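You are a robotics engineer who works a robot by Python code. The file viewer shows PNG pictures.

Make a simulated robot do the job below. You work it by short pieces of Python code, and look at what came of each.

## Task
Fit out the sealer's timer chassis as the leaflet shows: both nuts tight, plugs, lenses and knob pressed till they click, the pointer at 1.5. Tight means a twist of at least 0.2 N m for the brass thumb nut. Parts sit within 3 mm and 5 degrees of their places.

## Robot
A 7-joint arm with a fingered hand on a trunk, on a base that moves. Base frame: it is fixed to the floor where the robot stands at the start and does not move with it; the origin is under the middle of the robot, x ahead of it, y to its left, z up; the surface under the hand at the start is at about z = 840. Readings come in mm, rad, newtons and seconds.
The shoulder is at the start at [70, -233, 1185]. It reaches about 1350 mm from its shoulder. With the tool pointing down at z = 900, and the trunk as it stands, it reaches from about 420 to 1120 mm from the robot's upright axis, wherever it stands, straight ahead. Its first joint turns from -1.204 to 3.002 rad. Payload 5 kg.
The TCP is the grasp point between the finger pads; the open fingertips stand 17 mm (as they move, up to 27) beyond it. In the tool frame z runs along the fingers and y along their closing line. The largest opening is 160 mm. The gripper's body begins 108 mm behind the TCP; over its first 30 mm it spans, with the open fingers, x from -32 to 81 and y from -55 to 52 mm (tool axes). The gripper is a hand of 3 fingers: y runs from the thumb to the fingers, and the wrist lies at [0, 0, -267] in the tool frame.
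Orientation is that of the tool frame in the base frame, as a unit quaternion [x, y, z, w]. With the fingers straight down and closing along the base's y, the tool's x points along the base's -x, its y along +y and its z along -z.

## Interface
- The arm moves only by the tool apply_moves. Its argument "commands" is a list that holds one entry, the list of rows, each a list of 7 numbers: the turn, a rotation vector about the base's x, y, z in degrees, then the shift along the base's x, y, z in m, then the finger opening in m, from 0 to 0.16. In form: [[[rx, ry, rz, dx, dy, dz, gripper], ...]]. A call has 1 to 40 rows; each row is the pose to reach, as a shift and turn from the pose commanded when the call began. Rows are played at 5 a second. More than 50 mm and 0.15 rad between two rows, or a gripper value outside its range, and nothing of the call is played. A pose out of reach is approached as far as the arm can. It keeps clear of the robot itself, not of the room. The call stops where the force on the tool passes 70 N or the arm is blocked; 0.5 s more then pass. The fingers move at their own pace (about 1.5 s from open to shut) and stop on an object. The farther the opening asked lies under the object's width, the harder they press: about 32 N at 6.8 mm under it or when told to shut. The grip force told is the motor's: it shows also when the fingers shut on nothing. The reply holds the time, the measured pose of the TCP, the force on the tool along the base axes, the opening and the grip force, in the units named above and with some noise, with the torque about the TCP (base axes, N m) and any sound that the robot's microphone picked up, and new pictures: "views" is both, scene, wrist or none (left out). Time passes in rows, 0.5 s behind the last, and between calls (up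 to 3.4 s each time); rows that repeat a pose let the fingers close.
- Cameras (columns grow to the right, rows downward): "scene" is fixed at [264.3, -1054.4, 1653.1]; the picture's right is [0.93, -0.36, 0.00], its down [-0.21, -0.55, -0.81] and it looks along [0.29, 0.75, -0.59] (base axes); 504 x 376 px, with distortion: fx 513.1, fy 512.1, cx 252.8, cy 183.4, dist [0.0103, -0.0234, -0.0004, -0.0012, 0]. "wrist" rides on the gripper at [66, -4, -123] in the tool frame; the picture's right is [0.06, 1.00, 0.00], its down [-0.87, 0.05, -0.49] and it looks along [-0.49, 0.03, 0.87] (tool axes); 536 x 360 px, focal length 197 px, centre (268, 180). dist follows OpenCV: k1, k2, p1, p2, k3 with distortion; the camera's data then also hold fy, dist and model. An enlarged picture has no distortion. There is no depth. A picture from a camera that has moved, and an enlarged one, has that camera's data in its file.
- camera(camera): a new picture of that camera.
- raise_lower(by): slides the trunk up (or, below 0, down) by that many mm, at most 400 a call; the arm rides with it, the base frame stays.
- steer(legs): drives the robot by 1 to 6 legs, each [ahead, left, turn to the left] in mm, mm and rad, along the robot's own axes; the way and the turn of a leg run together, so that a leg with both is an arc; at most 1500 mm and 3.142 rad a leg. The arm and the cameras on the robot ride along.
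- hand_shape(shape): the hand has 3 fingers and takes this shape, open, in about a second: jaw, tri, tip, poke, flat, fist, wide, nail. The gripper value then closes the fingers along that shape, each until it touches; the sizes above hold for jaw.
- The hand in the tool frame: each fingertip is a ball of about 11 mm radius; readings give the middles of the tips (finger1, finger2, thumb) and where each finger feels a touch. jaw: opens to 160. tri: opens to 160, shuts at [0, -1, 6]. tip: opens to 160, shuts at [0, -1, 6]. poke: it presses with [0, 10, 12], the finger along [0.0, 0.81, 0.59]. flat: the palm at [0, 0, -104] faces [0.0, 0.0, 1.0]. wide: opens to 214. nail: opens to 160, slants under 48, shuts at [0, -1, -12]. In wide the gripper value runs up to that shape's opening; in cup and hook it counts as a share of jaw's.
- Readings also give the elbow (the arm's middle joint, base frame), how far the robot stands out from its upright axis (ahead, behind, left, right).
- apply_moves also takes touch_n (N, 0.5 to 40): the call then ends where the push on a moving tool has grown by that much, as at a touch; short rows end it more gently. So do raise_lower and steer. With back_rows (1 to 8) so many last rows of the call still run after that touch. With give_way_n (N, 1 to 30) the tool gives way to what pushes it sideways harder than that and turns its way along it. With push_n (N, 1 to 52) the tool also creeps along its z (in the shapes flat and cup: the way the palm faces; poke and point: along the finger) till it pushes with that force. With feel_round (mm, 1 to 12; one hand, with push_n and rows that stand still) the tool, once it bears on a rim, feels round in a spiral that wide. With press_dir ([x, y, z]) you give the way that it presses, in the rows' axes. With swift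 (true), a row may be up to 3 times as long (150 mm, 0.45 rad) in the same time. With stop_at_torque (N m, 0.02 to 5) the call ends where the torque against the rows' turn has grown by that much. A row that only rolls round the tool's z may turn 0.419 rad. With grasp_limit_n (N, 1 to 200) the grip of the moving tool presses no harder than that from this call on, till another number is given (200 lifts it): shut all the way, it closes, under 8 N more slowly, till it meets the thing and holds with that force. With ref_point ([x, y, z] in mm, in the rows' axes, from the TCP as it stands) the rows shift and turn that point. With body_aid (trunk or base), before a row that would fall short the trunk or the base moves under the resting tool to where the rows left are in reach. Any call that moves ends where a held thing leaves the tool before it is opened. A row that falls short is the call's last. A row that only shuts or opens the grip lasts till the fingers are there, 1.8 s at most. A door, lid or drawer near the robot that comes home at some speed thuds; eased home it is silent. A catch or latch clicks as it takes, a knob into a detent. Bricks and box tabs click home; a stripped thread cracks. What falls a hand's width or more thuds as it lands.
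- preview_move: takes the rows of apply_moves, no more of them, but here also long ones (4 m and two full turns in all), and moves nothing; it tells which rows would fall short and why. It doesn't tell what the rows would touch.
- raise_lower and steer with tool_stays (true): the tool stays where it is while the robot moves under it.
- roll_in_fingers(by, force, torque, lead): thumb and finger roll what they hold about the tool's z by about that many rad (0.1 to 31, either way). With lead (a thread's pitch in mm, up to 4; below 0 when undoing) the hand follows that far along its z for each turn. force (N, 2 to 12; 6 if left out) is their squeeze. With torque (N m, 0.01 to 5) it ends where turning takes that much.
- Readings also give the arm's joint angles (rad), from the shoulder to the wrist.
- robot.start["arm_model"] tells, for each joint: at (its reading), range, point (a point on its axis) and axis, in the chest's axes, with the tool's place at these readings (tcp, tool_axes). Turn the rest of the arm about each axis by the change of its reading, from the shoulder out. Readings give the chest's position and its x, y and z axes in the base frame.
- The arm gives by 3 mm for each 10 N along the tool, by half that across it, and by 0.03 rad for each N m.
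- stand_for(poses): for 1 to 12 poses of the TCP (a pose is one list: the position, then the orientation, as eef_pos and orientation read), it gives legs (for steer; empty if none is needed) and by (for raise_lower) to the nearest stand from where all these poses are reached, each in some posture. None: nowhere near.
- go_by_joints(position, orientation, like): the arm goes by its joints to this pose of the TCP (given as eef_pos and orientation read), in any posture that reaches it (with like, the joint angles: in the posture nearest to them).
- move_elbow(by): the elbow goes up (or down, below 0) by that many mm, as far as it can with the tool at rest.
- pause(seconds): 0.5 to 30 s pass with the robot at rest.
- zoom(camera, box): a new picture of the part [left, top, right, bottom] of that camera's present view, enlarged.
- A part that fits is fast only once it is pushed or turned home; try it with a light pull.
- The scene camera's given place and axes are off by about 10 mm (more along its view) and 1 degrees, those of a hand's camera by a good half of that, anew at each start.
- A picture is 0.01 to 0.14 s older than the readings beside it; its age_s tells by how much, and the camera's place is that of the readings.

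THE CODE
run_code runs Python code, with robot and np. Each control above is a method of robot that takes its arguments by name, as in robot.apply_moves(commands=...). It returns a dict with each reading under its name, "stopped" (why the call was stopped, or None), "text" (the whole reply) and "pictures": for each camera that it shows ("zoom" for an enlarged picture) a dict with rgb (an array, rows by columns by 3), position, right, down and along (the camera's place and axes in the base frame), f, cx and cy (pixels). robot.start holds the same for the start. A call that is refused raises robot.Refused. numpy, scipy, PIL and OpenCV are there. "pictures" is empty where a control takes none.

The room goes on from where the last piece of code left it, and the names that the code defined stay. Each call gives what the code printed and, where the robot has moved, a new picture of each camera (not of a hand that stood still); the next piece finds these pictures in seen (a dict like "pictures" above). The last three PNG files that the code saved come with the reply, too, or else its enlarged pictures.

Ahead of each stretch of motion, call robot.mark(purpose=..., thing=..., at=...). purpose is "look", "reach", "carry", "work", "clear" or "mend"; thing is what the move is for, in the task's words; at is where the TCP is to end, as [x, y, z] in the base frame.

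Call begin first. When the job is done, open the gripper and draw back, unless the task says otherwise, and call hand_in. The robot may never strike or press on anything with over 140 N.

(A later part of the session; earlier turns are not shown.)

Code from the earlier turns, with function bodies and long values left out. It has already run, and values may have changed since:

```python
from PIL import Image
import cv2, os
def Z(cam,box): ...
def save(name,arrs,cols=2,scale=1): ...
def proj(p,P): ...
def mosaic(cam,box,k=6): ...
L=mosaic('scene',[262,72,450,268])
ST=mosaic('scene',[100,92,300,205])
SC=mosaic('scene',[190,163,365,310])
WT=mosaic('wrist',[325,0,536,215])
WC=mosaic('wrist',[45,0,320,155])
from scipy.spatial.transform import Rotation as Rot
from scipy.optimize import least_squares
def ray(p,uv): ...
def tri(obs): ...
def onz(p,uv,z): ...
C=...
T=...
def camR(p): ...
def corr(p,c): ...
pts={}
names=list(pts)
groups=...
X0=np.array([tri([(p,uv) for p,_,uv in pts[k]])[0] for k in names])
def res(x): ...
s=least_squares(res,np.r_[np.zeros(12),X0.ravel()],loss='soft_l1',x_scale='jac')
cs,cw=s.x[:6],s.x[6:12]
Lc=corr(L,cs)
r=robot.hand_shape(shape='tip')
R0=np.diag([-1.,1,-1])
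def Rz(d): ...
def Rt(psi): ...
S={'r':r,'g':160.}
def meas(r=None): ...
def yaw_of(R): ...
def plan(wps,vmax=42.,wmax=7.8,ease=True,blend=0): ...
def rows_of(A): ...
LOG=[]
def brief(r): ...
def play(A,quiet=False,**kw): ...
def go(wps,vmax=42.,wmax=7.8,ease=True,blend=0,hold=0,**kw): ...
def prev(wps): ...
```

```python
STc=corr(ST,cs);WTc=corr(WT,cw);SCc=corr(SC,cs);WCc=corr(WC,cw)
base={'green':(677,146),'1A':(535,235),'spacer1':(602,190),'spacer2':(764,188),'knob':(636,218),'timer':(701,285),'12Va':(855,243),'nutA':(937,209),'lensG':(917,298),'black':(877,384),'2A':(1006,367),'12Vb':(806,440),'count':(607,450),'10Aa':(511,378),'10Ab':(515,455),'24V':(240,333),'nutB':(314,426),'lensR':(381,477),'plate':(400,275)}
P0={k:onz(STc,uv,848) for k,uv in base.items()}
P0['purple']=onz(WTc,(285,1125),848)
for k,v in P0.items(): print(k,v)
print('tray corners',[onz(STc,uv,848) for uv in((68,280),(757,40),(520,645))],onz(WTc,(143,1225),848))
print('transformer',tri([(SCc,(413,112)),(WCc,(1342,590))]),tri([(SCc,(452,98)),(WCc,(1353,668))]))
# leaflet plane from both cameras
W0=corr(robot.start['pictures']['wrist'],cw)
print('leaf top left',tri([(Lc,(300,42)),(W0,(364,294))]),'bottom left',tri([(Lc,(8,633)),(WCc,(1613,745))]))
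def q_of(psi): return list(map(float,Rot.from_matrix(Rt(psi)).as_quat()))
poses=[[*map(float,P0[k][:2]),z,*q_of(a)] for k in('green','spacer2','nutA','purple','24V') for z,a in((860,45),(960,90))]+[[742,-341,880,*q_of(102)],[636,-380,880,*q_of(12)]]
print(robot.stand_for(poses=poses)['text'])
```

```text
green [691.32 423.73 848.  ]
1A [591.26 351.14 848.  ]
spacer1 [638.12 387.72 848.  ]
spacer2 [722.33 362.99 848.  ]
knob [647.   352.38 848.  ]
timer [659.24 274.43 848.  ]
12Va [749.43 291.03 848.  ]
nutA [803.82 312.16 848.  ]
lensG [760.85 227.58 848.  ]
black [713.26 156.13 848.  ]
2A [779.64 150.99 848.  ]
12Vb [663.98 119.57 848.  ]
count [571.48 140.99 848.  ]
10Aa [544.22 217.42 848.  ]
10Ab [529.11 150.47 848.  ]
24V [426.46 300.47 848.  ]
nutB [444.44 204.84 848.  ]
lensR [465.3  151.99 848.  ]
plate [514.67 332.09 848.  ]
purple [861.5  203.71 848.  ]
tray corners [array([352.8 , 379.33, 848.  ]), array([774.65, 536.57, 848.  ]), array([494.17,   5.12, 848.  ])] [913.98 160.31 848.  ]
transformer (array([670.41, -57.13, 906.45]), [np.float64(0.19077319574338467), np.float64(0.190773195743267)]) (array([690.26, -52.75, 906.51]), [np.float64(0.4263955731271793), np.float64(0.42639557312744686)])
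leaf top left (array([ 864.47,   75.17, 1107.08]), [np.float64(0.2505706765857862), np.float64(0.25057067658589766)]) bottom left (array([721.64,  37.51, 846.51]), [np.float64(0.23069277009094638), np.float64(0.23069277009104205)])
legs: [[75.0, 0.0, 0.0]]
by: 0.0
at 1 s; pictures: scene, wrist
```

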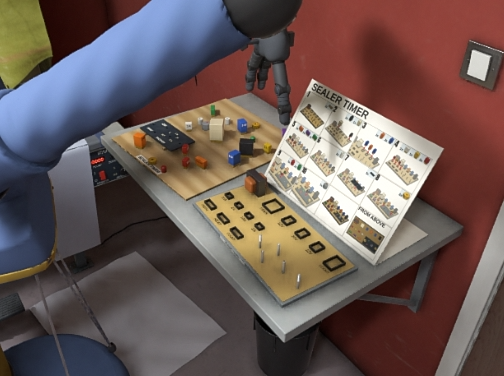

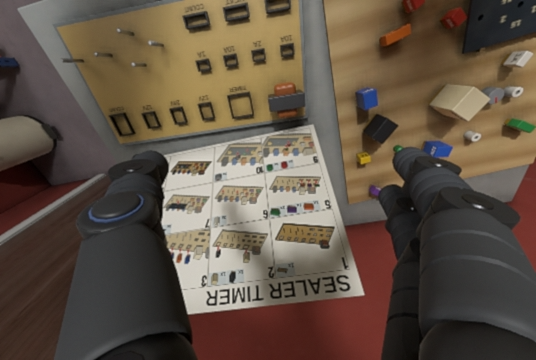

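```python
tg=[('green',P0['green'][:2],865,-30),('green',P0['green'][:2],950,-30),('sp2',P0['spacer2'][:2],860,30),('nutA',P0['nutA'][:2],855,30),('nutA',P0['nutA'][:2],950,90),('purple',P0['purple'][:2],865,0),('24V',P0['24V'][:2],880,60),('lensR',P0['lensR'][:2],860,60),('cnt',(742,-341),890,102),('nutR',(636,-380),890,102),('nutR',(636,-380),960,12),('pedal',(545,-40),890,12)]
for sh in ((0,0,0),(0,150,0),(40,150,0),(0,220,0),(40,200,-80)):
    out=[]
    for n,xy,z,a in tg:
        A=plan([([xy[0]-sh[0],xy[1]-sh[1],z-sh[2]],a,60)])
        t=robot.preview_move(commands=[rows_of(A)])['text'].split('\n')[0]
        if not t.startswith('every'): out.append(n+': '+t[:120])
    print(sh,out)
```

```text
(0, 0, 0) []
(0, 150, 0) []
(40, 150, 0) []
(0, 220, 0) []
(40, 200, -80) ['lensR: would fall short: row 9 (row 9: joint 4 at its end (1 is at the shoulder); short by 12.0 mm and 0.035 rad; the last pose', 'nutR: would fall short: row 15 (row 15: joint 3, 5 at its end (1 is at the shoulder); short by 18.0 mm and 0.052 rad; another ', 'nutR: would fall short: row 13, 14 (row 13: joint 3, 5 at its end (1 is at the shoulder); short by 40.0 mm and 0.017 rad; anot']
at 1 s; pictures: scene, wrist
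```

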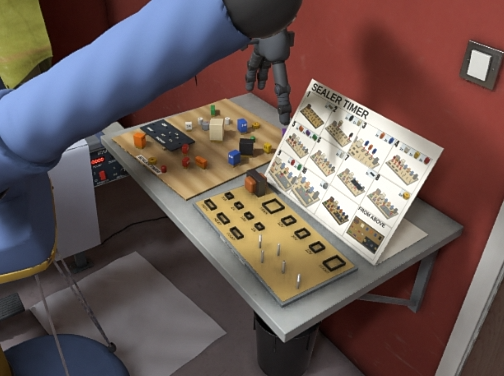

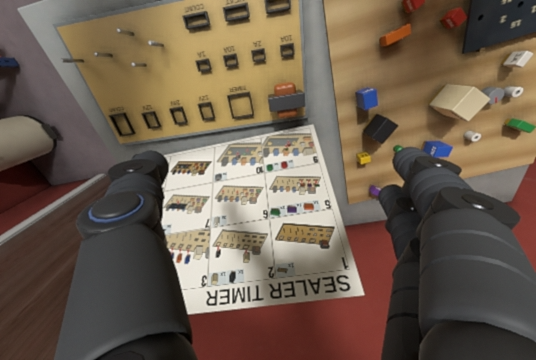

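```python
robot.mark(purpose='reach',thing='TIMER plug',at=[659,271,900])
r=robot.steer(legs=[[0,110,0]]);S['r']=r;print(r['text'])
S['p'],_=meas(r)
V1=mosaic('wrist',[0,0,536,230],k=4); Image.fromarray(V1['rgb']).save('v1.png');print(V1['rgb'].shape,V1['position'])
```

```text
clock: 2.2
eef_pos: [692.0, 52.7, 1129.2]
orientation: [0.001, 1.0, 0.003, -0.001]
contact_force: [0.5, 0.8, 0.2]
torque: [0.03, 0.01, 0.01]
grip_width: 159.9
grip_force: 0.0
shape: tip
fingertips: [[14.6, 89.7, 5.8], [-14.5, 89.6, 5.4], [-0.7, -92.2, 4.7]]
joint angles: [2.225, 0.445, -1.82, 1.843, -1.461, 0.574, 1.356]
elbow: [489.7, -332.3, 1497.3]
trunk travel left (down, up): [-575.0, 365.0]
robot x, y, heading: [0.6, 106.3, -0.002]
stands out: [752.0, 280.0, 280.0, 533.0]
chest position: [5.2, 105.5, 1184.1]
chest axes: [[1.0, 0.0, -0.0044], [0.0, 1.0, 0.0046], [0.0044, -0.0046, 1.0]]
(920, 2144, 3) [ 625.8   47.5 1250.9]
at 2 s; pictures: scene, wrist
```

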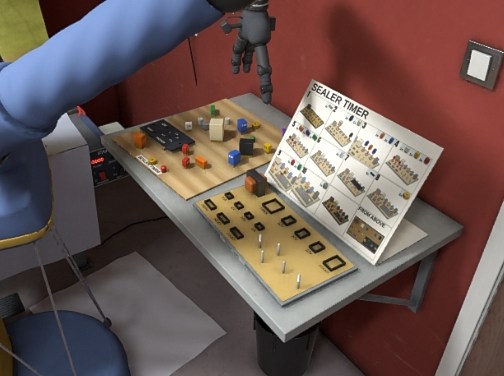

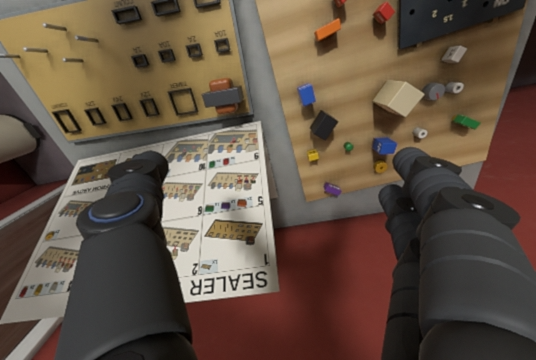

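```python
S['p']=np.array([692.0,52.7,1129.2])
r=go([([659,272,975],68.3,62)],hold=1)
print(r['joint angles'])
def snap(name=None,box=(0,0,536,360),k=4):
    V=mosaic('wrist',list(box),k=k)
    if name: Image.fromarray(V['rgb']).save(name+'.png')
    return V
V2=snap('v2',k=4);print(V2['rgb'].shape,V2['position'])
```

```text
t 5.5 p [658.8 275.5 975.6] yaw 68.14 tilt [-0.1   0.35] F [-0.6, -0.6, -0.2] T [0.0, -0.01, 0.02] w 62.1 gf 0.1 stop None
    fingertips: [[15.0, 41.0, 6.4], [-15.2, 40.4, 7.2], [-0.3, -42.9, 5.1]]
    joints allow a turn about the tool's z of: [2.443, -3.491]
[2.218, 0.037, -2.046, 1.805, -0.984, 0.527, 0.579]
(1440, 2144, 3) [ 638.8  212.3 1098.7]
at 6 s; pictures: scene, wrist
```

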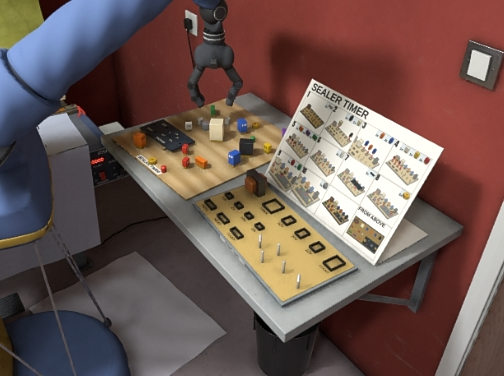

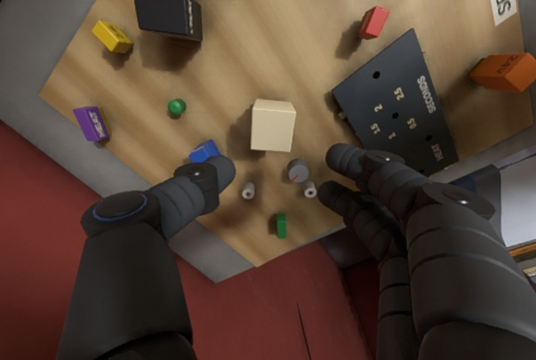

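View /workdir/runs/start0/v2.png

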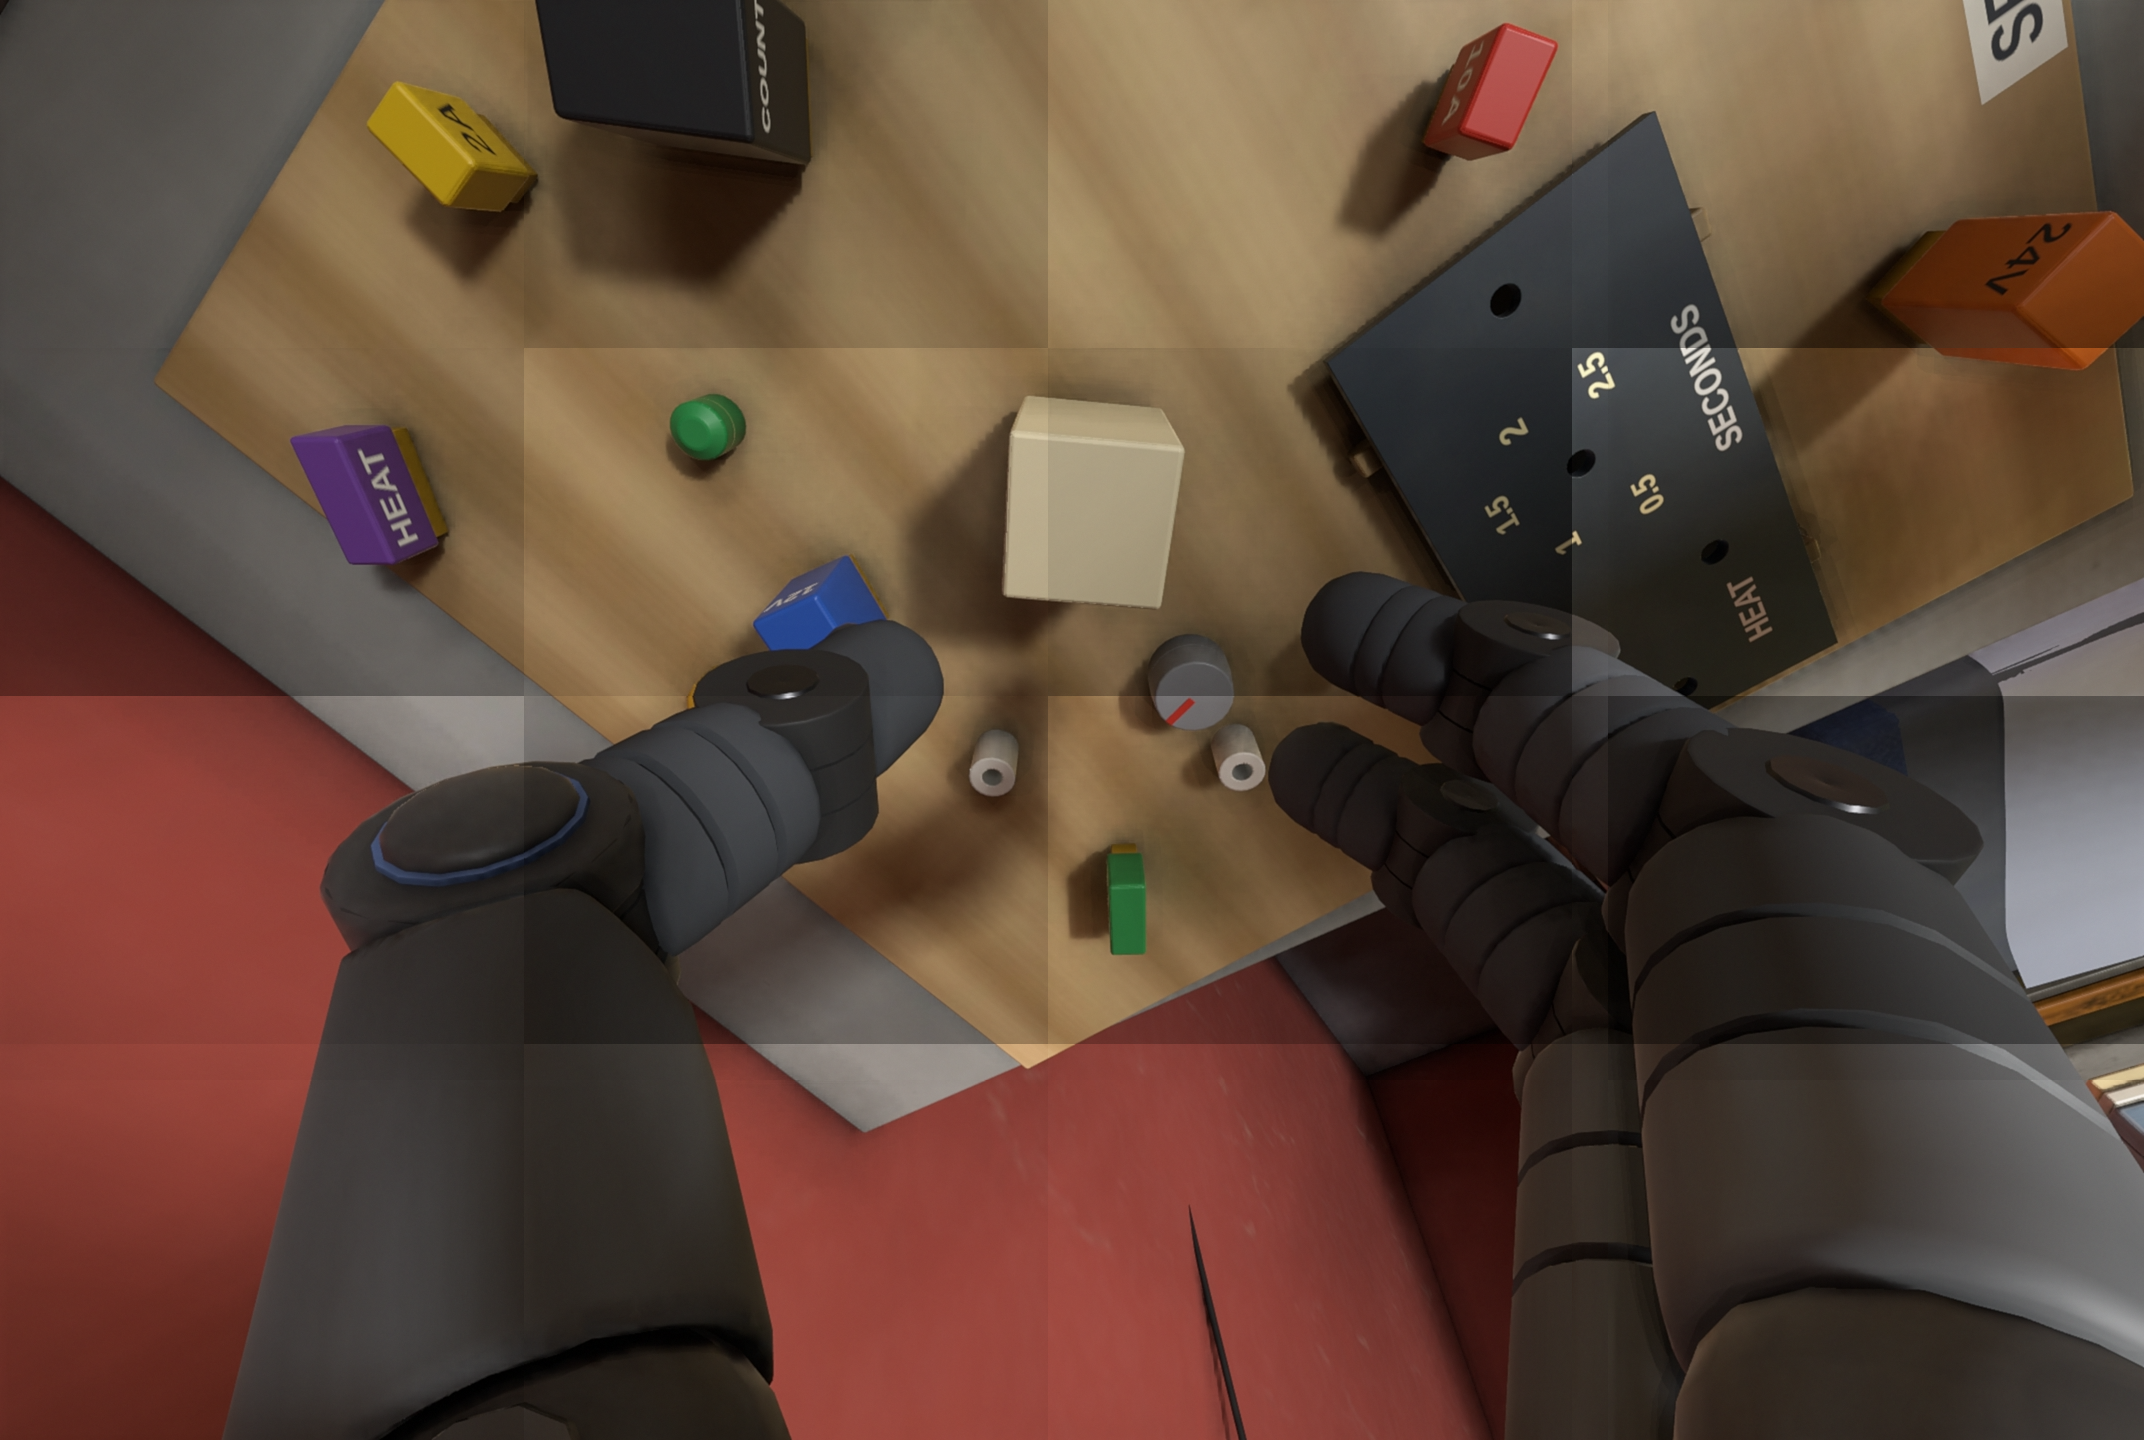

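```python
SH=mosaic('scene',[160,0,290,150]); Image.fromarray(SH['rgb']).save('sh.png')
Image.fromarray(V1['rgb'][:, 900:]).save('v1b.png')
Image.fromarray(V1['rgb'][:, :1100]).save('v1a.png')
r=robot.camera(camera='wrist'); print(r['text'], r['pictures']['wrist']['position'])
```

```text
taken [ 638.8  212.3 1098.7]
at 6 s; pictures: sh.png, v1b.png, v1a.png
```

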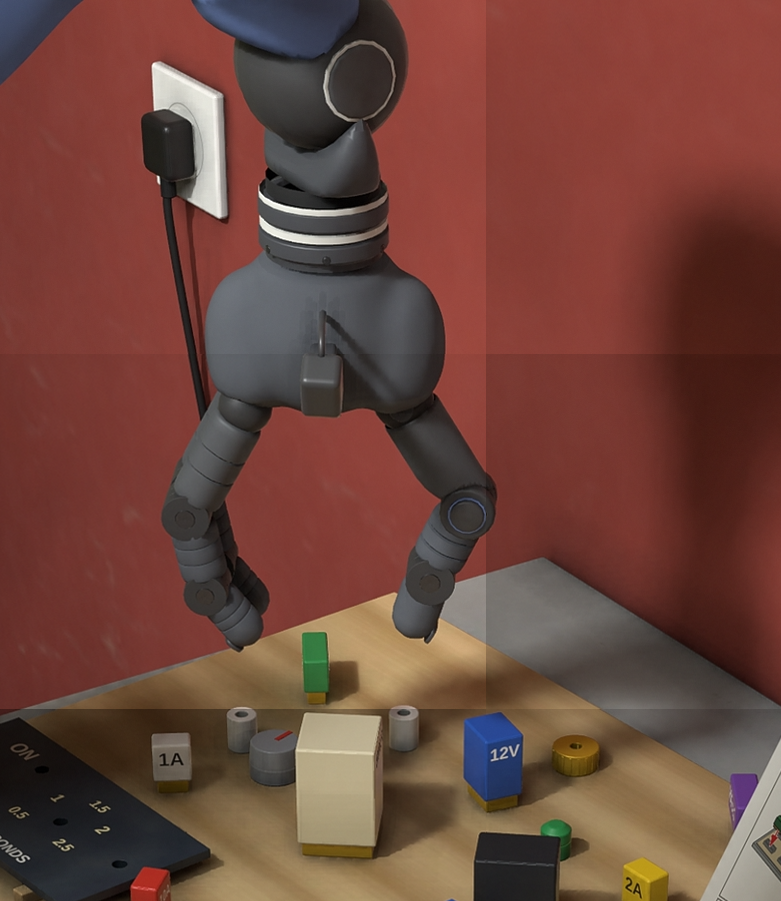

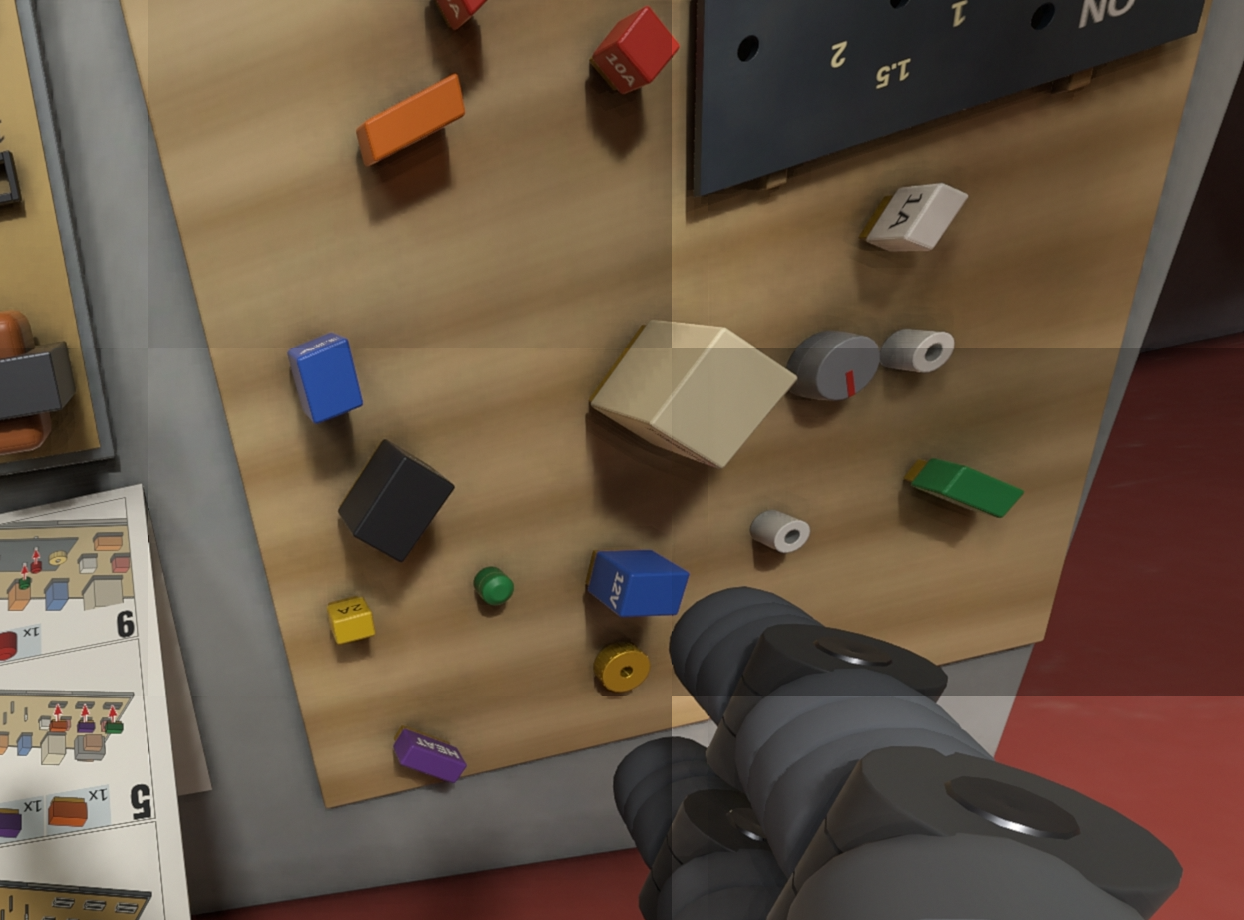

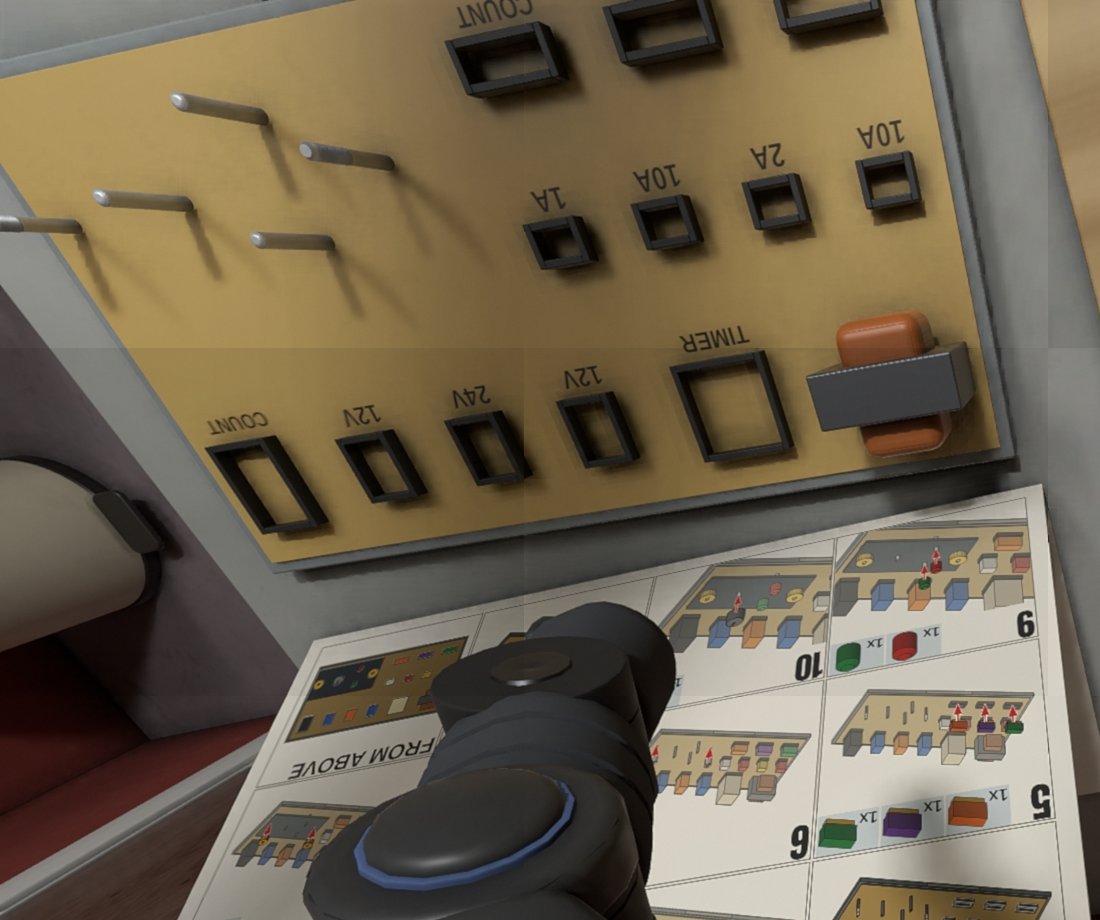

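```python
VIEWS={'ST':(ST,'s',None),'SC':(SC,'s',None),'WT':(WT,'w','0'),'WC':(WC,'w','0'),'V1':(V1,'w','1'),'V2':(V2,'w','2')}
OBS={}
def add(v,d,dx=0):
    for k,uv in d.items(): OBS.setdefault(k,{})[v]=(uv[0]+dx,uv[1])
add('SC',{k:v[0] for k,v in C.items()});add('WC',{k:v[1] for k,v in C.items()})
add('ST',{k:v[0] for k,v in T.items() if v and k!='plate corner'});add('WT',{k:v[1] for k,v in T.items() if v and k!='plate corner'})
add('V2',{'timer a':(1183,447),'timer b':(1012,433),'timer c':(1004,596),'timer d':(1161,606),'spacer1':(1242,771),'spacer2':(992,776),'plate hole R':(1505,300),'plate hole K':(1580,463),'plate hole H':(1714,552),'tray BR':(155,381),'tray BL':(1028,1068),'tray FL':(2134,495),'lensG':(697,430)})
add('V1',{'timer a':(725,327),'timer b':(651,427),'timer c':(722,466),'timer d':(796,378),'spacer1':(934,352),'spacer2':(792,536),'plate hole R':(748,48),'plate hole O':(1043,16),'tray BR':(328,807),'tray BL':(1044,639),'nutA':(627,672)},900)
add('V1',{'brd BR':(272,562),'studL top':(306,151),'pinR top':(178,101),'pinG top':(257,240),'pinK top':(100,198),'T FL':(765,350),'T FR':(670,366),'T BR':(704,462),'C FR':(206,445),'C FL':(276,435),'C BR':(265,534),'f1 FL':(912,150),'brd BL':(1000,446)})
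add('WC',{'brd BL':(1564,692)})
add('WT',{'tray BR':(143,1225),'tray BL':(1253,978)})
add('ST',{'tray BL':(757,39),'tray FL':(68,279),'plate hole H':(329,242),'plate hole O':(402,216),'nutA':(937,193),'lensG':(917,270)})
GR={'sock':[k for k in OBS if k[:2] in('T ','C ','f1','p3')],'brd':['brd FR','brd BR','brd BL'],'stud':['studL top','studR top'],'pin':['pinR top','pinG top','pinK top'],'sp':['spacer1','spacer2'],'pl':['plate hole R','plate hole K','plate hole H','plate hole O'],'tm':['timer a','timer b','timer c','timer d'],'tray':['tray BR','tray BL','tray FL']}
def BA(slack={'1':(0.01,4)},verbose=True):
    global cs,cw,PT,DV
    names=[k for k in OBS if len(OBS[k])>=2]
    ids=sorted({v[2] for v in VIEWS.values() if v[2]})
    def cams(x):
        d={i:x[12+6*j:18+6*j] for j,i in enumerate(ids)}
        return {n:(corr(p,x[:6]) if t=='s' else corr(corr(p,d[i]),x[6:12])) for n,(p,t,i) in VIEWS.items()},d
    n0=12+6*len(ids)
    x0=np.r_[cs,cw,np.zeros(6*len(ids))]
    cm,_=cams(x0)
    X0=np.array([tri([(cm[v],uv) for v,uv in OBS[k].items()])[0] for k in names])
    byv={v:([i for i,k in enumerate(names) if v in OBS[k]],np.array([OBS[k][v] for k in names if v in OBS[k]])) for v in VIEWS}
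    def res(x):
        cm,d=cams(x);X=x[n0:].reshape(-1,3);r=[]
        for v,(ii,uv) in byv.items():
            if ii: r.append(((proj(cm[v],X[ii])-uv)/1.5).ravel())
        for g in GR.values():
            z=np.array([X[names.index(k),2] for k in g if k in names]); r.append((z-z.mean())/0.25)
        r+=[x[:3]/0.015,x[3:6]/8,x[6:9]/0.008,x[9:12]/4]
        for i in ids:
            a,b=slack.get(i,(0.0015,0.35)); r+=[d[i][:3]/a,d[i][3:]/b]
        return np.concatenate(r)
    s=least_squares(res,np.r_[x0,X0.ravel()],loss='soft_l1',x_scale='jac')
    cs,cw=s.x[:6],s.x[6:12];cm,DV=cams(s.x)
    PT=dict(zip(names,s.x[n0:].reshape(-1,3)))
    sd=np.sqrt(np.diag(np.linalg.inv(s.jac.T@s.jac)))
    print('scene',np.degrees(cs[:3]),cs[3:],'wrist',np.degrees(cw[:3]),cw[3:],'sd',np.degrees(sd[6:9]),sd[9:12],'cost',s.cost)
    for i in ids: print(' view',i,np.degrees(DV[i][:3]),DV[i][3:])
    if verbose:
        for k in names: print(k,PT[k],{v:round(float(np.linalg.norm(proj(cm[v],PT[k])-uv)),1) for v,uv in OBS[k].items()})
    return cm
CM=BA()
```

```text
scene [ 0.47  0.34 -1.59] [ 0.81 -8.42 -7.93] wrist [-0.43 -0.63 -0.32] [-6.28 -0.72  2.17] sd [0.16 0.18 0.3 ] [1.72 2.47 3.96] cost 49.638449558198175
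 view 0 [0.01 0.02 0.  ] [-0.03 -0.08  0.1 ]
 view 1 [-0.08 -0.05 -0.06] [ 1.74  0.54 -0.96]
 view 2 [-0.02 -0.03 -0.01] [-0.01  0.07 -0.08]
brd FR [ 592.37 -412.02  853.98] {'SC': 1.3, 'WC': 0.7}
brd BR [ 785.67 -370.06  853.92] {'SC': 1.4, 'WC': 1.3, 'V1': 1.1}
studL top [ 606.56 -245.38  894.09] {'SC': 1.5, 'WC': 0.5, 'V1': 0.4}
studR top [ 637.38 -387.85  894.14] {'SC': 0.9, 'WC': 0.7}
pinR top [ 593.6  -291.    888.37] {'SC': 0.8, 'WC': 0.3, 'V1': 0.6}
pinG top [ 636.66 -281.5   888.36] {'SC': 0.3, 'WC': 0.6, 'V1': 0.8}
pinK top [ 626.09 -336.28  888.38] {'SC': 0.1, 'WC': 0.4, 'V1': 0.7}
T FL [667.32 -97.37 861.88] {'SC': 9.8, 'WC': 0.5, 'V1': 3.5}
T FR [ 676.6  -139.51  862.06] {'SC': 1.7, 'WC': 0.4, 'V1': 0.6}
T BR [ 718.04 -130.65  862.1 ] {'SC': 6.3, 'WC': 0.4, 'V1': 1.7}
T BL [709.29 -89.16 861.94] {'SC': 1.7, 'WC': 0.5}
C FL [ 719.05 -334.76  861.71] {'SC': 14.1, 'WC': 1.0, 'V1': 3.9}
C FR [ 725.69 -368.1   862.11] {'SC': 1.1, 'WC': 1.3, 'V1': 1.3}
C BR [ 767.68 -359.05  862.12] {'SC': 3.3, 'WC': 0.7, 'V1': 0.2}
C BL [ 761.04 -330.76  861.98] {'SC': 1.0, 'WC': 0.8}
f1 FL [590.07 -27.52 862.  ] {'SC': 0.6, 'WC': 0.9, 'V1': 1.4}
f1 BR [611.24 -46.24 861.98] {'SC': 1.5, 'WC': 0.6}
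p3 FL [ 558.6  -165.59  861.96] {'SC': 0.7, 'WC': 0.3}
p3 BR [ 582.46 -199.61  862.06] {'SC': 1.1, 'WC': 0.4}
spacer1 [638.4  373.67 867.72] {'ST': 0.7, 'WT': 1.2, 'V2': 0.6, 'V1': 0.8}
spacer2 [722.06 349.12 867.75] {'ST': 1.2, 'WT': 0.2, 'V2': 0.4, 'V1': 0.1}
plate hole R [541.27 253.93 860.48] {'ST': 0.1, 'WT': 0.5, 'V2': 0.4, 'V1': 0.4}
plate hole K [522.83 303.84 860.46] {'ST': 0.5, 'WT': 0.4, 'V2': 0.7}
timer a [633.96 252.37 910.78] {'ST': 0.2, 'WT': 1.2, 'V2': 0.2, 'V1': 1.4}
timer b [669.7  237.59 910.88] {'ST': 0.5, 'WT': 2.2, 'V2': 0.5, 'V1': 3.8}
timer c [684.85 273.14 910.78] {'ST': 0.8, 'WT': 0.7, 'V2': 1.4, 'V1': 1.6}
timer d [649.28 287.88 910.8 ] {'ST': 0.9, 'WT': 1.4, 'V2': 2.7, 'V1': 1.0}
plate hole H [484.37 344.32 860.45] {'V2': 0.5, 'ST': 0.9}
tray BR [914.68 153.79 846.39] {'V2': 0.2, 'V1': 2.2, 'WT': 1.5}
tray BL [775.41 529.57 846.41] {'V2': 0.5, 'V1': 1.2, 'WT': 0.6, 'ST': 1.1}
tray FL [353.33 372.57 846.47] {'V2': 0.5, 'ST': 0.9}
lensG [759.36 215.74 865.86] {'V2': 0.5, 'ST': 1.0}
plate hole O [525.74 359.41 860.47] {'V1': 0.2, 'ST': 0.5}
nutA [803.56 300.63 858.66] {'V1': 0.8, 'ST': 0.8}
brd BL [704.21   9.46 853.96] {'V1': 1.5, 'WC': 0.8}
at 6 s; pictures: none, as the robot has not moved
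```

```python
from scipy.ndimage import map_coordinates, gaussian_filter
for k in('T FL','C FL','T BR'): OBS[k].pop('SC')
MS=[]
def add_mount(r,cam):
    p,R=meas(r); MS.append((R.T@(cam['position']-p),R.T@camR(cam)))
add_mount(robot.start,robot.start['pictures']['wrist']); add_mount(LOG[-1],V2)
for m in MS: print(m[0],np.round(m[1],4).tolist())
def mount():
    return np.mean([m[0] for m in MS],0),Rot.from_matrix([m[1] for m in MS]).mean().as_matrix()
def tool_of(V):
    t,Rm=mount(); R=camR(V)@Rm.T; return np.array(V['position'])-R@t,R
def prep(V):
    if 'sm' not in V: V['sm']=gaussian_filter(V['rgb'].astype(np.float32),(0.8,0.8,0))
    return V['sm']
def edge_search(V,uv,n,rng):
    im=prep(V); t=np.arange(-rng,rng+.01,0.5)
    P=uv[:,None,:]+t[None,:,None]*n[:,None,:]
    val=np.stack([map_coordinates(im[...,c],[P[...,1],P[...,0]],order=1,mode='nearest') for c in range(3)],-1)
    g=np.linalg.norm(np.gradient(val,axis=1),axis=2)
    i=g[:,1:-1].argmax(1)+1; a=np.arange(len(uv))
    d=0.5*(g[a,i-1]-g[a,i+1])/(g[a,i-1]-2*g[a,i]+g[a,i+1]-1e-6)
    return uv+(t[i]+0.5*np.clip(d,-1,1))[:,None]*n,g[a,i]
def sphere_arc(Vc,Xc,rad,angs):
    o=Vc['position'];d=Xc-o;D=np.linalg.norm(d);d=d/D
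    e1=Vc['right']-d*(Vc['right']@d);e1/=np.linalg.norm(e1);e2=np.cross(d,e1)
    a=np.radians(angs);e=np.cos(a)[:,None]*e1+np.sin(a)[:,None]*e2
    f=lambda rr:proj(Vc,o+D*d+e*rr*D/np.sqrt(D*D-rr*rr))
    uv=f(rad);n=f(rad+.1)-uv;n/=np.linalg.norm(n,axis=1)[:,None]
    return uv,n
def draw(V,lines=(),pts=(),name='o.png',crop=None,scale=1,gamma=1):
    im=V['rgb'].copy()
    if gamma!=1: im=(255*(im/255.)**gamma).astype(np.uint8)
    off=np.zeros(2)
    if crop is not None:
        l,t,r,b=[int(max(0,c)) for c in crop]; im=im[t:b,l:r].copy(); off=np.array([l,t])
    if scale!=1: im=cv2.resize(im,None,fx=scale,fy=scale,interpolation=cv2.INTER_CUBIC)
    f=lambda u:(np.asarray(u)-off+.5)*scale-.5
    for uv,c in lines: cv2.polylines(im,[np.round(f(uv)*8).astype(np.int32)],False,c,1,cv2.LINE_AA,3)
    for uv,c in pts:
        for u in np.atleast_2d(uv): cv2.circle(im,tuple(int(x) for x in np.round(f(u)*8)),12,c,-1,cv2.LINE_AA,3)
    if name: Image.fromarray(im).save(name)
    return im
p,R=tool_of(V2);V2c=corr(V2,cw)
ft=np.array(LOG[-1]['fingertips'])
ln=[(sphere_arc(V2c,p+R@f,11,np.arange(0,361,5))[0],(0,255,0)) for f in ft]
ln+=[(sphere_arc(V2,p+R@f,11,np.arange(0,361,5))[0],(255,0,0)) for f in ft]
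draw(V2,ln,crop=(750,520,1500,900),scale=2,name='o1.png',gamma=.7)
p,R=tool_of(WT);ft0=np.array([[14.9,90.1,6.6],[-14.6,89.6,6.6],[-0.7,-92.2,4.7]])
ln=[(sphere_arc(corr(WT,cw),p+R@f,11,np.arange(0,361,5))[0],(0,255,0)) for f in ft0[:2]]
draw(WT,ln,crop=(250,800,900,1290),scale=2,name='o2.png',gamma=.7)
p,R=tool_of(V2)
ln=[(sphere_arc(corr(SH,cs),p+R@f,11,np.arange(0,361,5))[0],(0,255,0)) for f in ft]
draw(SH,ln,crop=(150,480,520,700),scale=3,name='o3.png')
```

```text
[  66.6    -2.95 -123.61] [[0.0614, -0.8695, -0.49], [0.9981, 0.054, 0.0292], [0.0011, -0.4909, 0.8712]]
[  65.48   -4.49 -123.45] [[0.0637, -0.8699, -0.4891], [0.998, 0.0554, 0.0315], [-0.0003, -0.4901, 0.8716]]
at 6 s; pictures: o1.png, o2.png, o3.png
```

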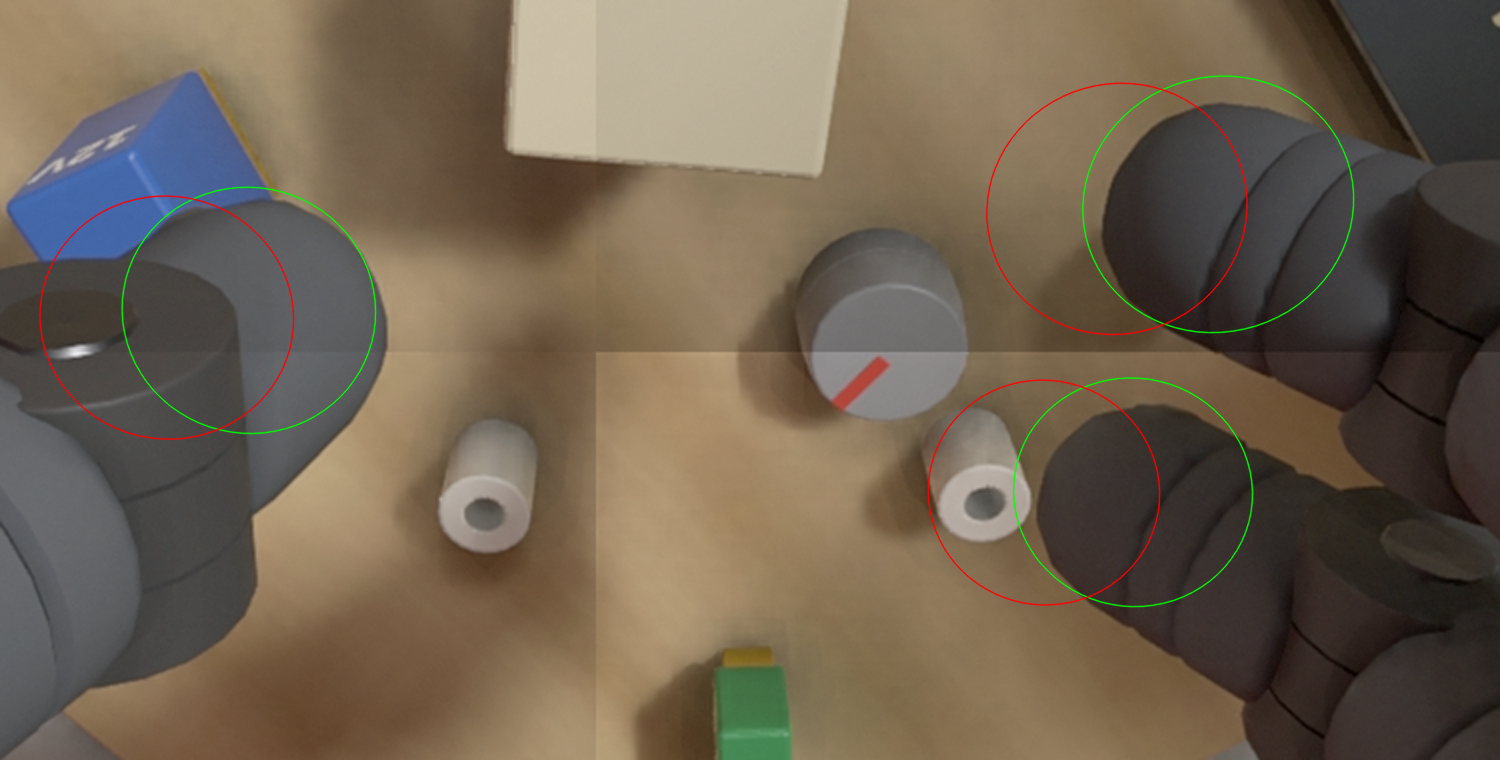

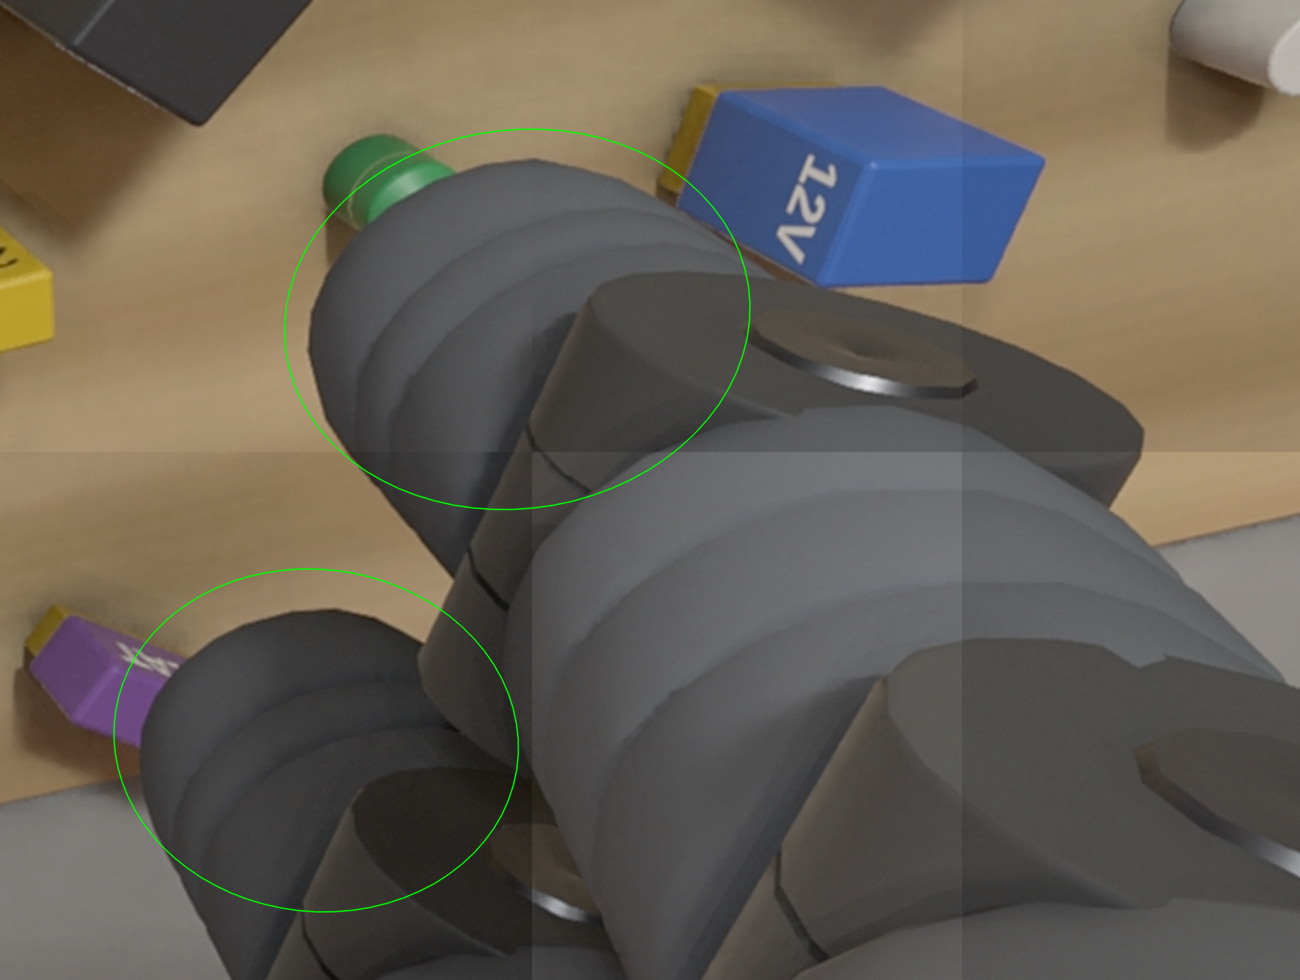

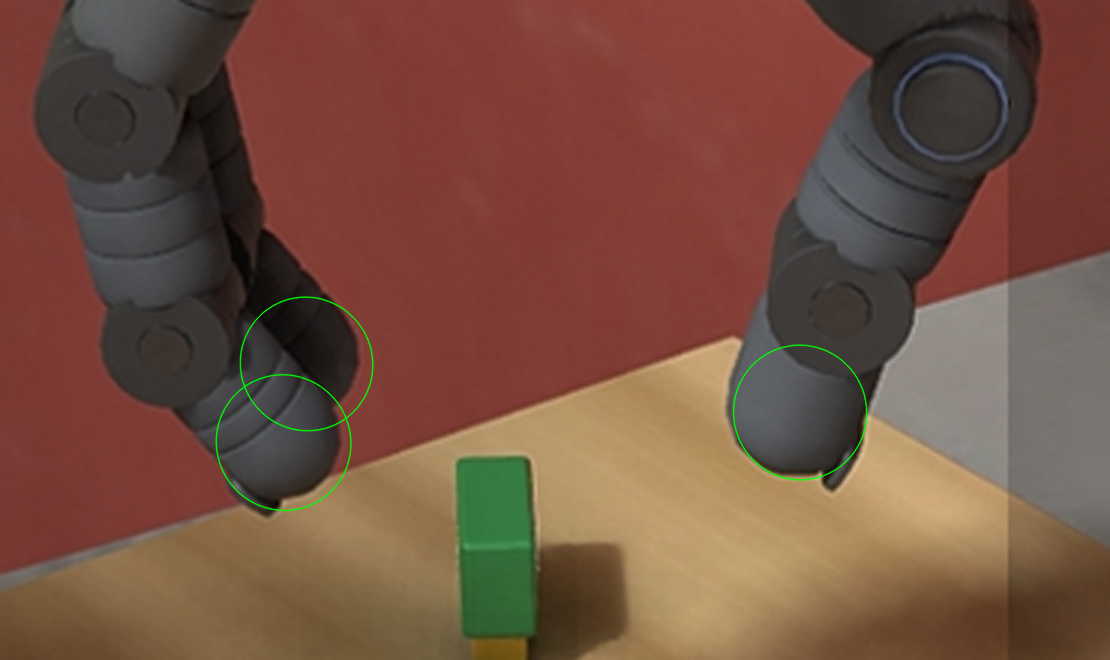

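```python
SPH=[]
def add_sph(V,t,vid,Vtool,f,kind,angs,rad,rng=9):
    p,R=tool_of(Vtool);X=p+R@np.array(f)
    uv,n=sphere_arc(corr(V,cs if t=='s' else cw),X,rad,np.array(angs,float))
    e,g=edge_search(V,uv,n,rng); SPH.append((V,t,vid,X,kind,e)); return e
pp=[]
pp.append(add_sph(V2,'w','2',V2,ft[0],0,np.arange(140,265,8),9.3))
pp.append(add_sph(V2,'w','2',V2,ft[1],0,np.arange(150,280,8),9.1))
pp.append(add_sph(V2,'w','2',V2,ft[2],1,np.arange(-70,25,8),11.3))
draw(V2,pts=[(e,(0,255,0)) for e in pp],crop=(750,520,1500,900),scale=2,name='o1.png',gamma=.7)
pp=[add_sph(WT,'w','0',WT,ft0[0],0,np.arange(165,275,8),9.4),add_sph(WT,'w','0',WT,ft0[1],0,np.arange(175,290,8),9.1)]
draw(WT,pts=[(e,(0,255,0)) for e in pp],crop=(250,800,900,1290),scale=2,name='o2.png',gamma=.7)
pp=[add_sph(SH,'s',None,V2,ft[0],0,np.arange(0,100,10),9.3,4),add_sph(SH,'s',None,V2,ft[1],0,np.arange(-30,40,10),9.1,4),add_sph(SH,'s',None,V2,ft[2],1,np.arange(85,200,10),11,4)]
draw(SH,pts=[(e,(0,255,0)) for e in pp],crop=(150,480,520,700),scale=3,name='o3.png')
def BA(slack={'1':(0.01,4)},verbose=True):
    global cs,cw,PT,DV,RAD
    names=[k for k in OBS if len(OBS[k])>=2]
    ids=sorted({v[2] for v in VIEWS.values() if v[2]})
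    def cams(x):
        d={i:x[14+6*j:20+6*j] for j,i in enumerate(ids)}
        return {n:(corr(p,x[:6]) if t=='s' else corr(corr(p,d[i]),x[6:12])) for n,(p,t,i) in VIEWS.items()},d
    n0=14+6*len(ids)
    x0=np.r_[cs,cw,9.3,11,np.zeros(6*len(ids))]
    cm,_=cams(x0)
    X0=np.array([tri([(cm[v],uv) for v,uv in OBS[k].items()])[0] for k in names])
    byv={v:([i for i,k in enumerate(names) if v in OBS[k]],np.array([OBS[k][v] for k in names if v in OBS[k]])) for v in VIEWS}
    def res(x):
        cm,d=cams(x);X=x[n0:].reshape(-1,3);r=[]
        for v,(ii,uv) in byv.items():
            if ii: r.append(((proj(cm[v],X[ii])-uv)/1.5).ravel())
        for g in GR.values():
            z=np.array([X[names.index(k),2] for k in g if k in names]); r.append((z-z.mean())/0.25)
        r+=[x[:3]/0.015,x[3:6]/8,x[6:9]/0.008,x[9:12]/4]
        for i in ids:
            a,b=slack.get(i,(0.0015,0.35)); r+=[d[i][:3]/a,d[i][3:]/b]
        for V,t,vid,Xc,kind,e in SPH:
            c=corr(V,x[:6] if t=='s' else x[6:12])
            D=c['along']+np.outer((e[:,0]-c['cx'])/c['f'],c['right'])+np.outer((e[:,1]-c['cy'])/c['f'],c['down']);D/=np.linalg.norm(D,axis=1)[:,None]
            r.append((np.linalg.norm(np.cross(Xc-c['position'],D),axis=1)-x[12+kind])/1.2)
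        return np.concatenate(r)
    s=least_squares(res,np.r_[x0,X0.ravel()],loss='soft_l1',x_scale='jac')
    cs,cw,RAD=s.x[:6],s.x[6:12],s.x[12:14];cm,DV=cams(s.x)
    PT=dict(zip(names,s.x[n0:].reshape(-1,3)))
    sd=np.sqrt(np.diag(np.linalg.inv(s.jac.T@s.jac)))
    print('scene',np.degrees(cs[:3]),cs[3:],'wrist',np.degrees(cw[:3]),cw[3:],'sd',np.degrees(sd[6:9]),sd[9:12],'rad',RAD,'cost',s.cost)
    for i in ids: print(' view',i,np.degrees(DV[i][:3]),DV[i][3:])
    if verbose:
        for k in names: print(k,PT[k],{v:round(float(np.linalg.norm(proj(cm[v],PT[k])-uv)),1) for v,uv in OBS[k].items()})
    return cm
CM=BA()
for i in range(2):
    c=robot.camera(camera='wrist')['pictures']['wrist'];print(c['position'],c['right'].tolist(),V2['right'].tolist())
```

```text
scene [ 0.42  0.53 -1.41] [-4.52 -8.82 -6.73] wrist [-0.4  -0.75 -0.1 ] [-6.46 -2.14  2.03] sd [0.15 0.11 0.14] [0.48 0.55 0.79] rad [ 9.78 11.46] cost 32.13988944787114
 view 0 [ 0.   -0.01 -0.01] [-0.1  -0.1   0.24]
 view 1 [-0.09 -0.07 -0.07] [ 1.31  0.8  -0.56]
 view 2 [-0.03 -0.03 -0.  ] [-0.05  0.13 -0.11]
brd FR [ 589.55 -411.85  854.12] {'SC': 1.5, 'WC': 0.8}
brd BR [ 782.71 -370.84  854.04] {'SC': 1.4, 'WC': 1.3, 'V1': 1.1}
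studL top [ 604.45 -245.49  894.16] {'SC': 1.3, 'WC': 0.5, 'V1': 0.4}
studR top [ 634.61 -387.89  894.21] {'SC': 0.7, 'WC': 0.5}
pinR top [ 591.32 -290.99  888.44] {'SC': 0.6, 'WC': 0.2, 'V1': 0.6}
pinG top [ 634.35 -281.71  888.42] {'SC': 0.4, 'WC': 0.7, 'V1': 0.8}
pinK top [ 623.56 -336.36  888.45] {'SC': 0.3, 'WC': 0.6, 'V1': 0.6}
T FL [665.59 -97.68 862.26] {'WC': 1.1, 'V1': 2.8}
T FR [ 674.79 -140.12  862.32] {'SC': 1.6, 'WC': 0.5, 'V1': 0.6}
T BR [ 716.1  -131.62  862.29] {'WC': 0.8, 'V1': 1.4}
T BL [707.66 -90.05 862.21] {'SC': 2.2, 'WC': 0.6}
C FL [ 715.88 -334.28  862.26] {'WC': 1.1, 'V1': 2.9}
C FR [ 722.86 -368.53  862.34] {'SC': 0.6, 'WC': 1.1, 'V1': 1.5}
C BR [ 764.78 -359.65  862.37] {'SC': 2.7, 'WC': 0.7, 'V1': 0.2}
C BL [ 758.29 -331.43  862.23] {'SC': 1.2, 'WC': 0.6}
f1 FL [588.97 -28.04 862.27] {'SC': 0.4, 'WC': 0.7, 'V1': 1.5}
f1 BR [610.   -46.8  862.25] {'SC': 1.4, 'WC': 0.6}
p3 FL [ 556.96 -165.63  862.23] {'SC': 1.1, 'WC': 0.5}
p3 BR [ 580.62 -199.69  862.32] {'SC': 0.9, 'WC': 0.4}
spacer1 [638.94 371.94 867.75] {'ST': 0.6, 'WT': 1.2, 'V2': 0.6, 'V1': 0.8}
spacer2 [722.28 347.08 867.79] {'ST': 1.0, 'WT': 0.2, 'V2': 0.4, 'V1': 0.1}
plate hole R [541.53 252.95 860.6 ] {'ST': 0.1, 'WT': 0.6, 'V2': 0.4, 'V1': 0.4}
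plate hole K [523.36 302.8  860.58] {'ST': 0.5, 'WT': 0.4, 'V2': 0.7}
timer a [633.98 250.97 910.78] {'ST': 0.1, 'WT': 1.1, 'V2': 0.3, 'V1': 1.4}
timer b [669.56 236.07 910.87] {'ST': 0.7, 'WT': 2.3, 'V2': 0.5, 'V1': 3.7}
timer c [684.83 271.45 910.78] {'ST': 1.0, 'WT': 0.7, 'V2': 1.3, 'V1': 1.6}
timer d [649.42 286.31 910.8 ] {'ST': 0.9, 'WT': 1.4, 'V2': 2.8, 'V1': 0.9}
plate hole H [485.19 343.34 860.56] {'V2': 0.6, 'ST': 1.0}
tray BR [913.55 151.39 846.48] {'V2': 0.3, 'V1': 2.2, 'WT': 1.4}
tray BL [776.24 526.67 846.49] {'V2': 0.5, 'V1': 1.2, 'WT': 0.5, 'ST': 1.3}
tray FL [354.53 372.18 846.55] {'V2': 0.4, 'ST': 0.7}
lensG [758.97 213.89 865.75] {'V2': 0.6, 'ST': 1.2}
plate hole O [526.51 358.17 860.59] {'V1': 0.2, 'ST': 0.6}
nutA [803.56 298.57 858.41] {'V1': 0.7, 'ST': 0.7}
brd BL [702.99   8.39 854.09] {'V1': 1.5, 'WC': 0.9}
[ 638.8  212.3 1098.7] [-0.95, 0.3124, 0.0038] [-0.95, 0.3124, 0.0038]
[ 638.8  212.3 1098.7] [-0.95, 0.3124, 0.0038] [-0.95, 0.3124, 0.0038]
at 6 s; pictures: o1.png, o2.png, o3.png
```

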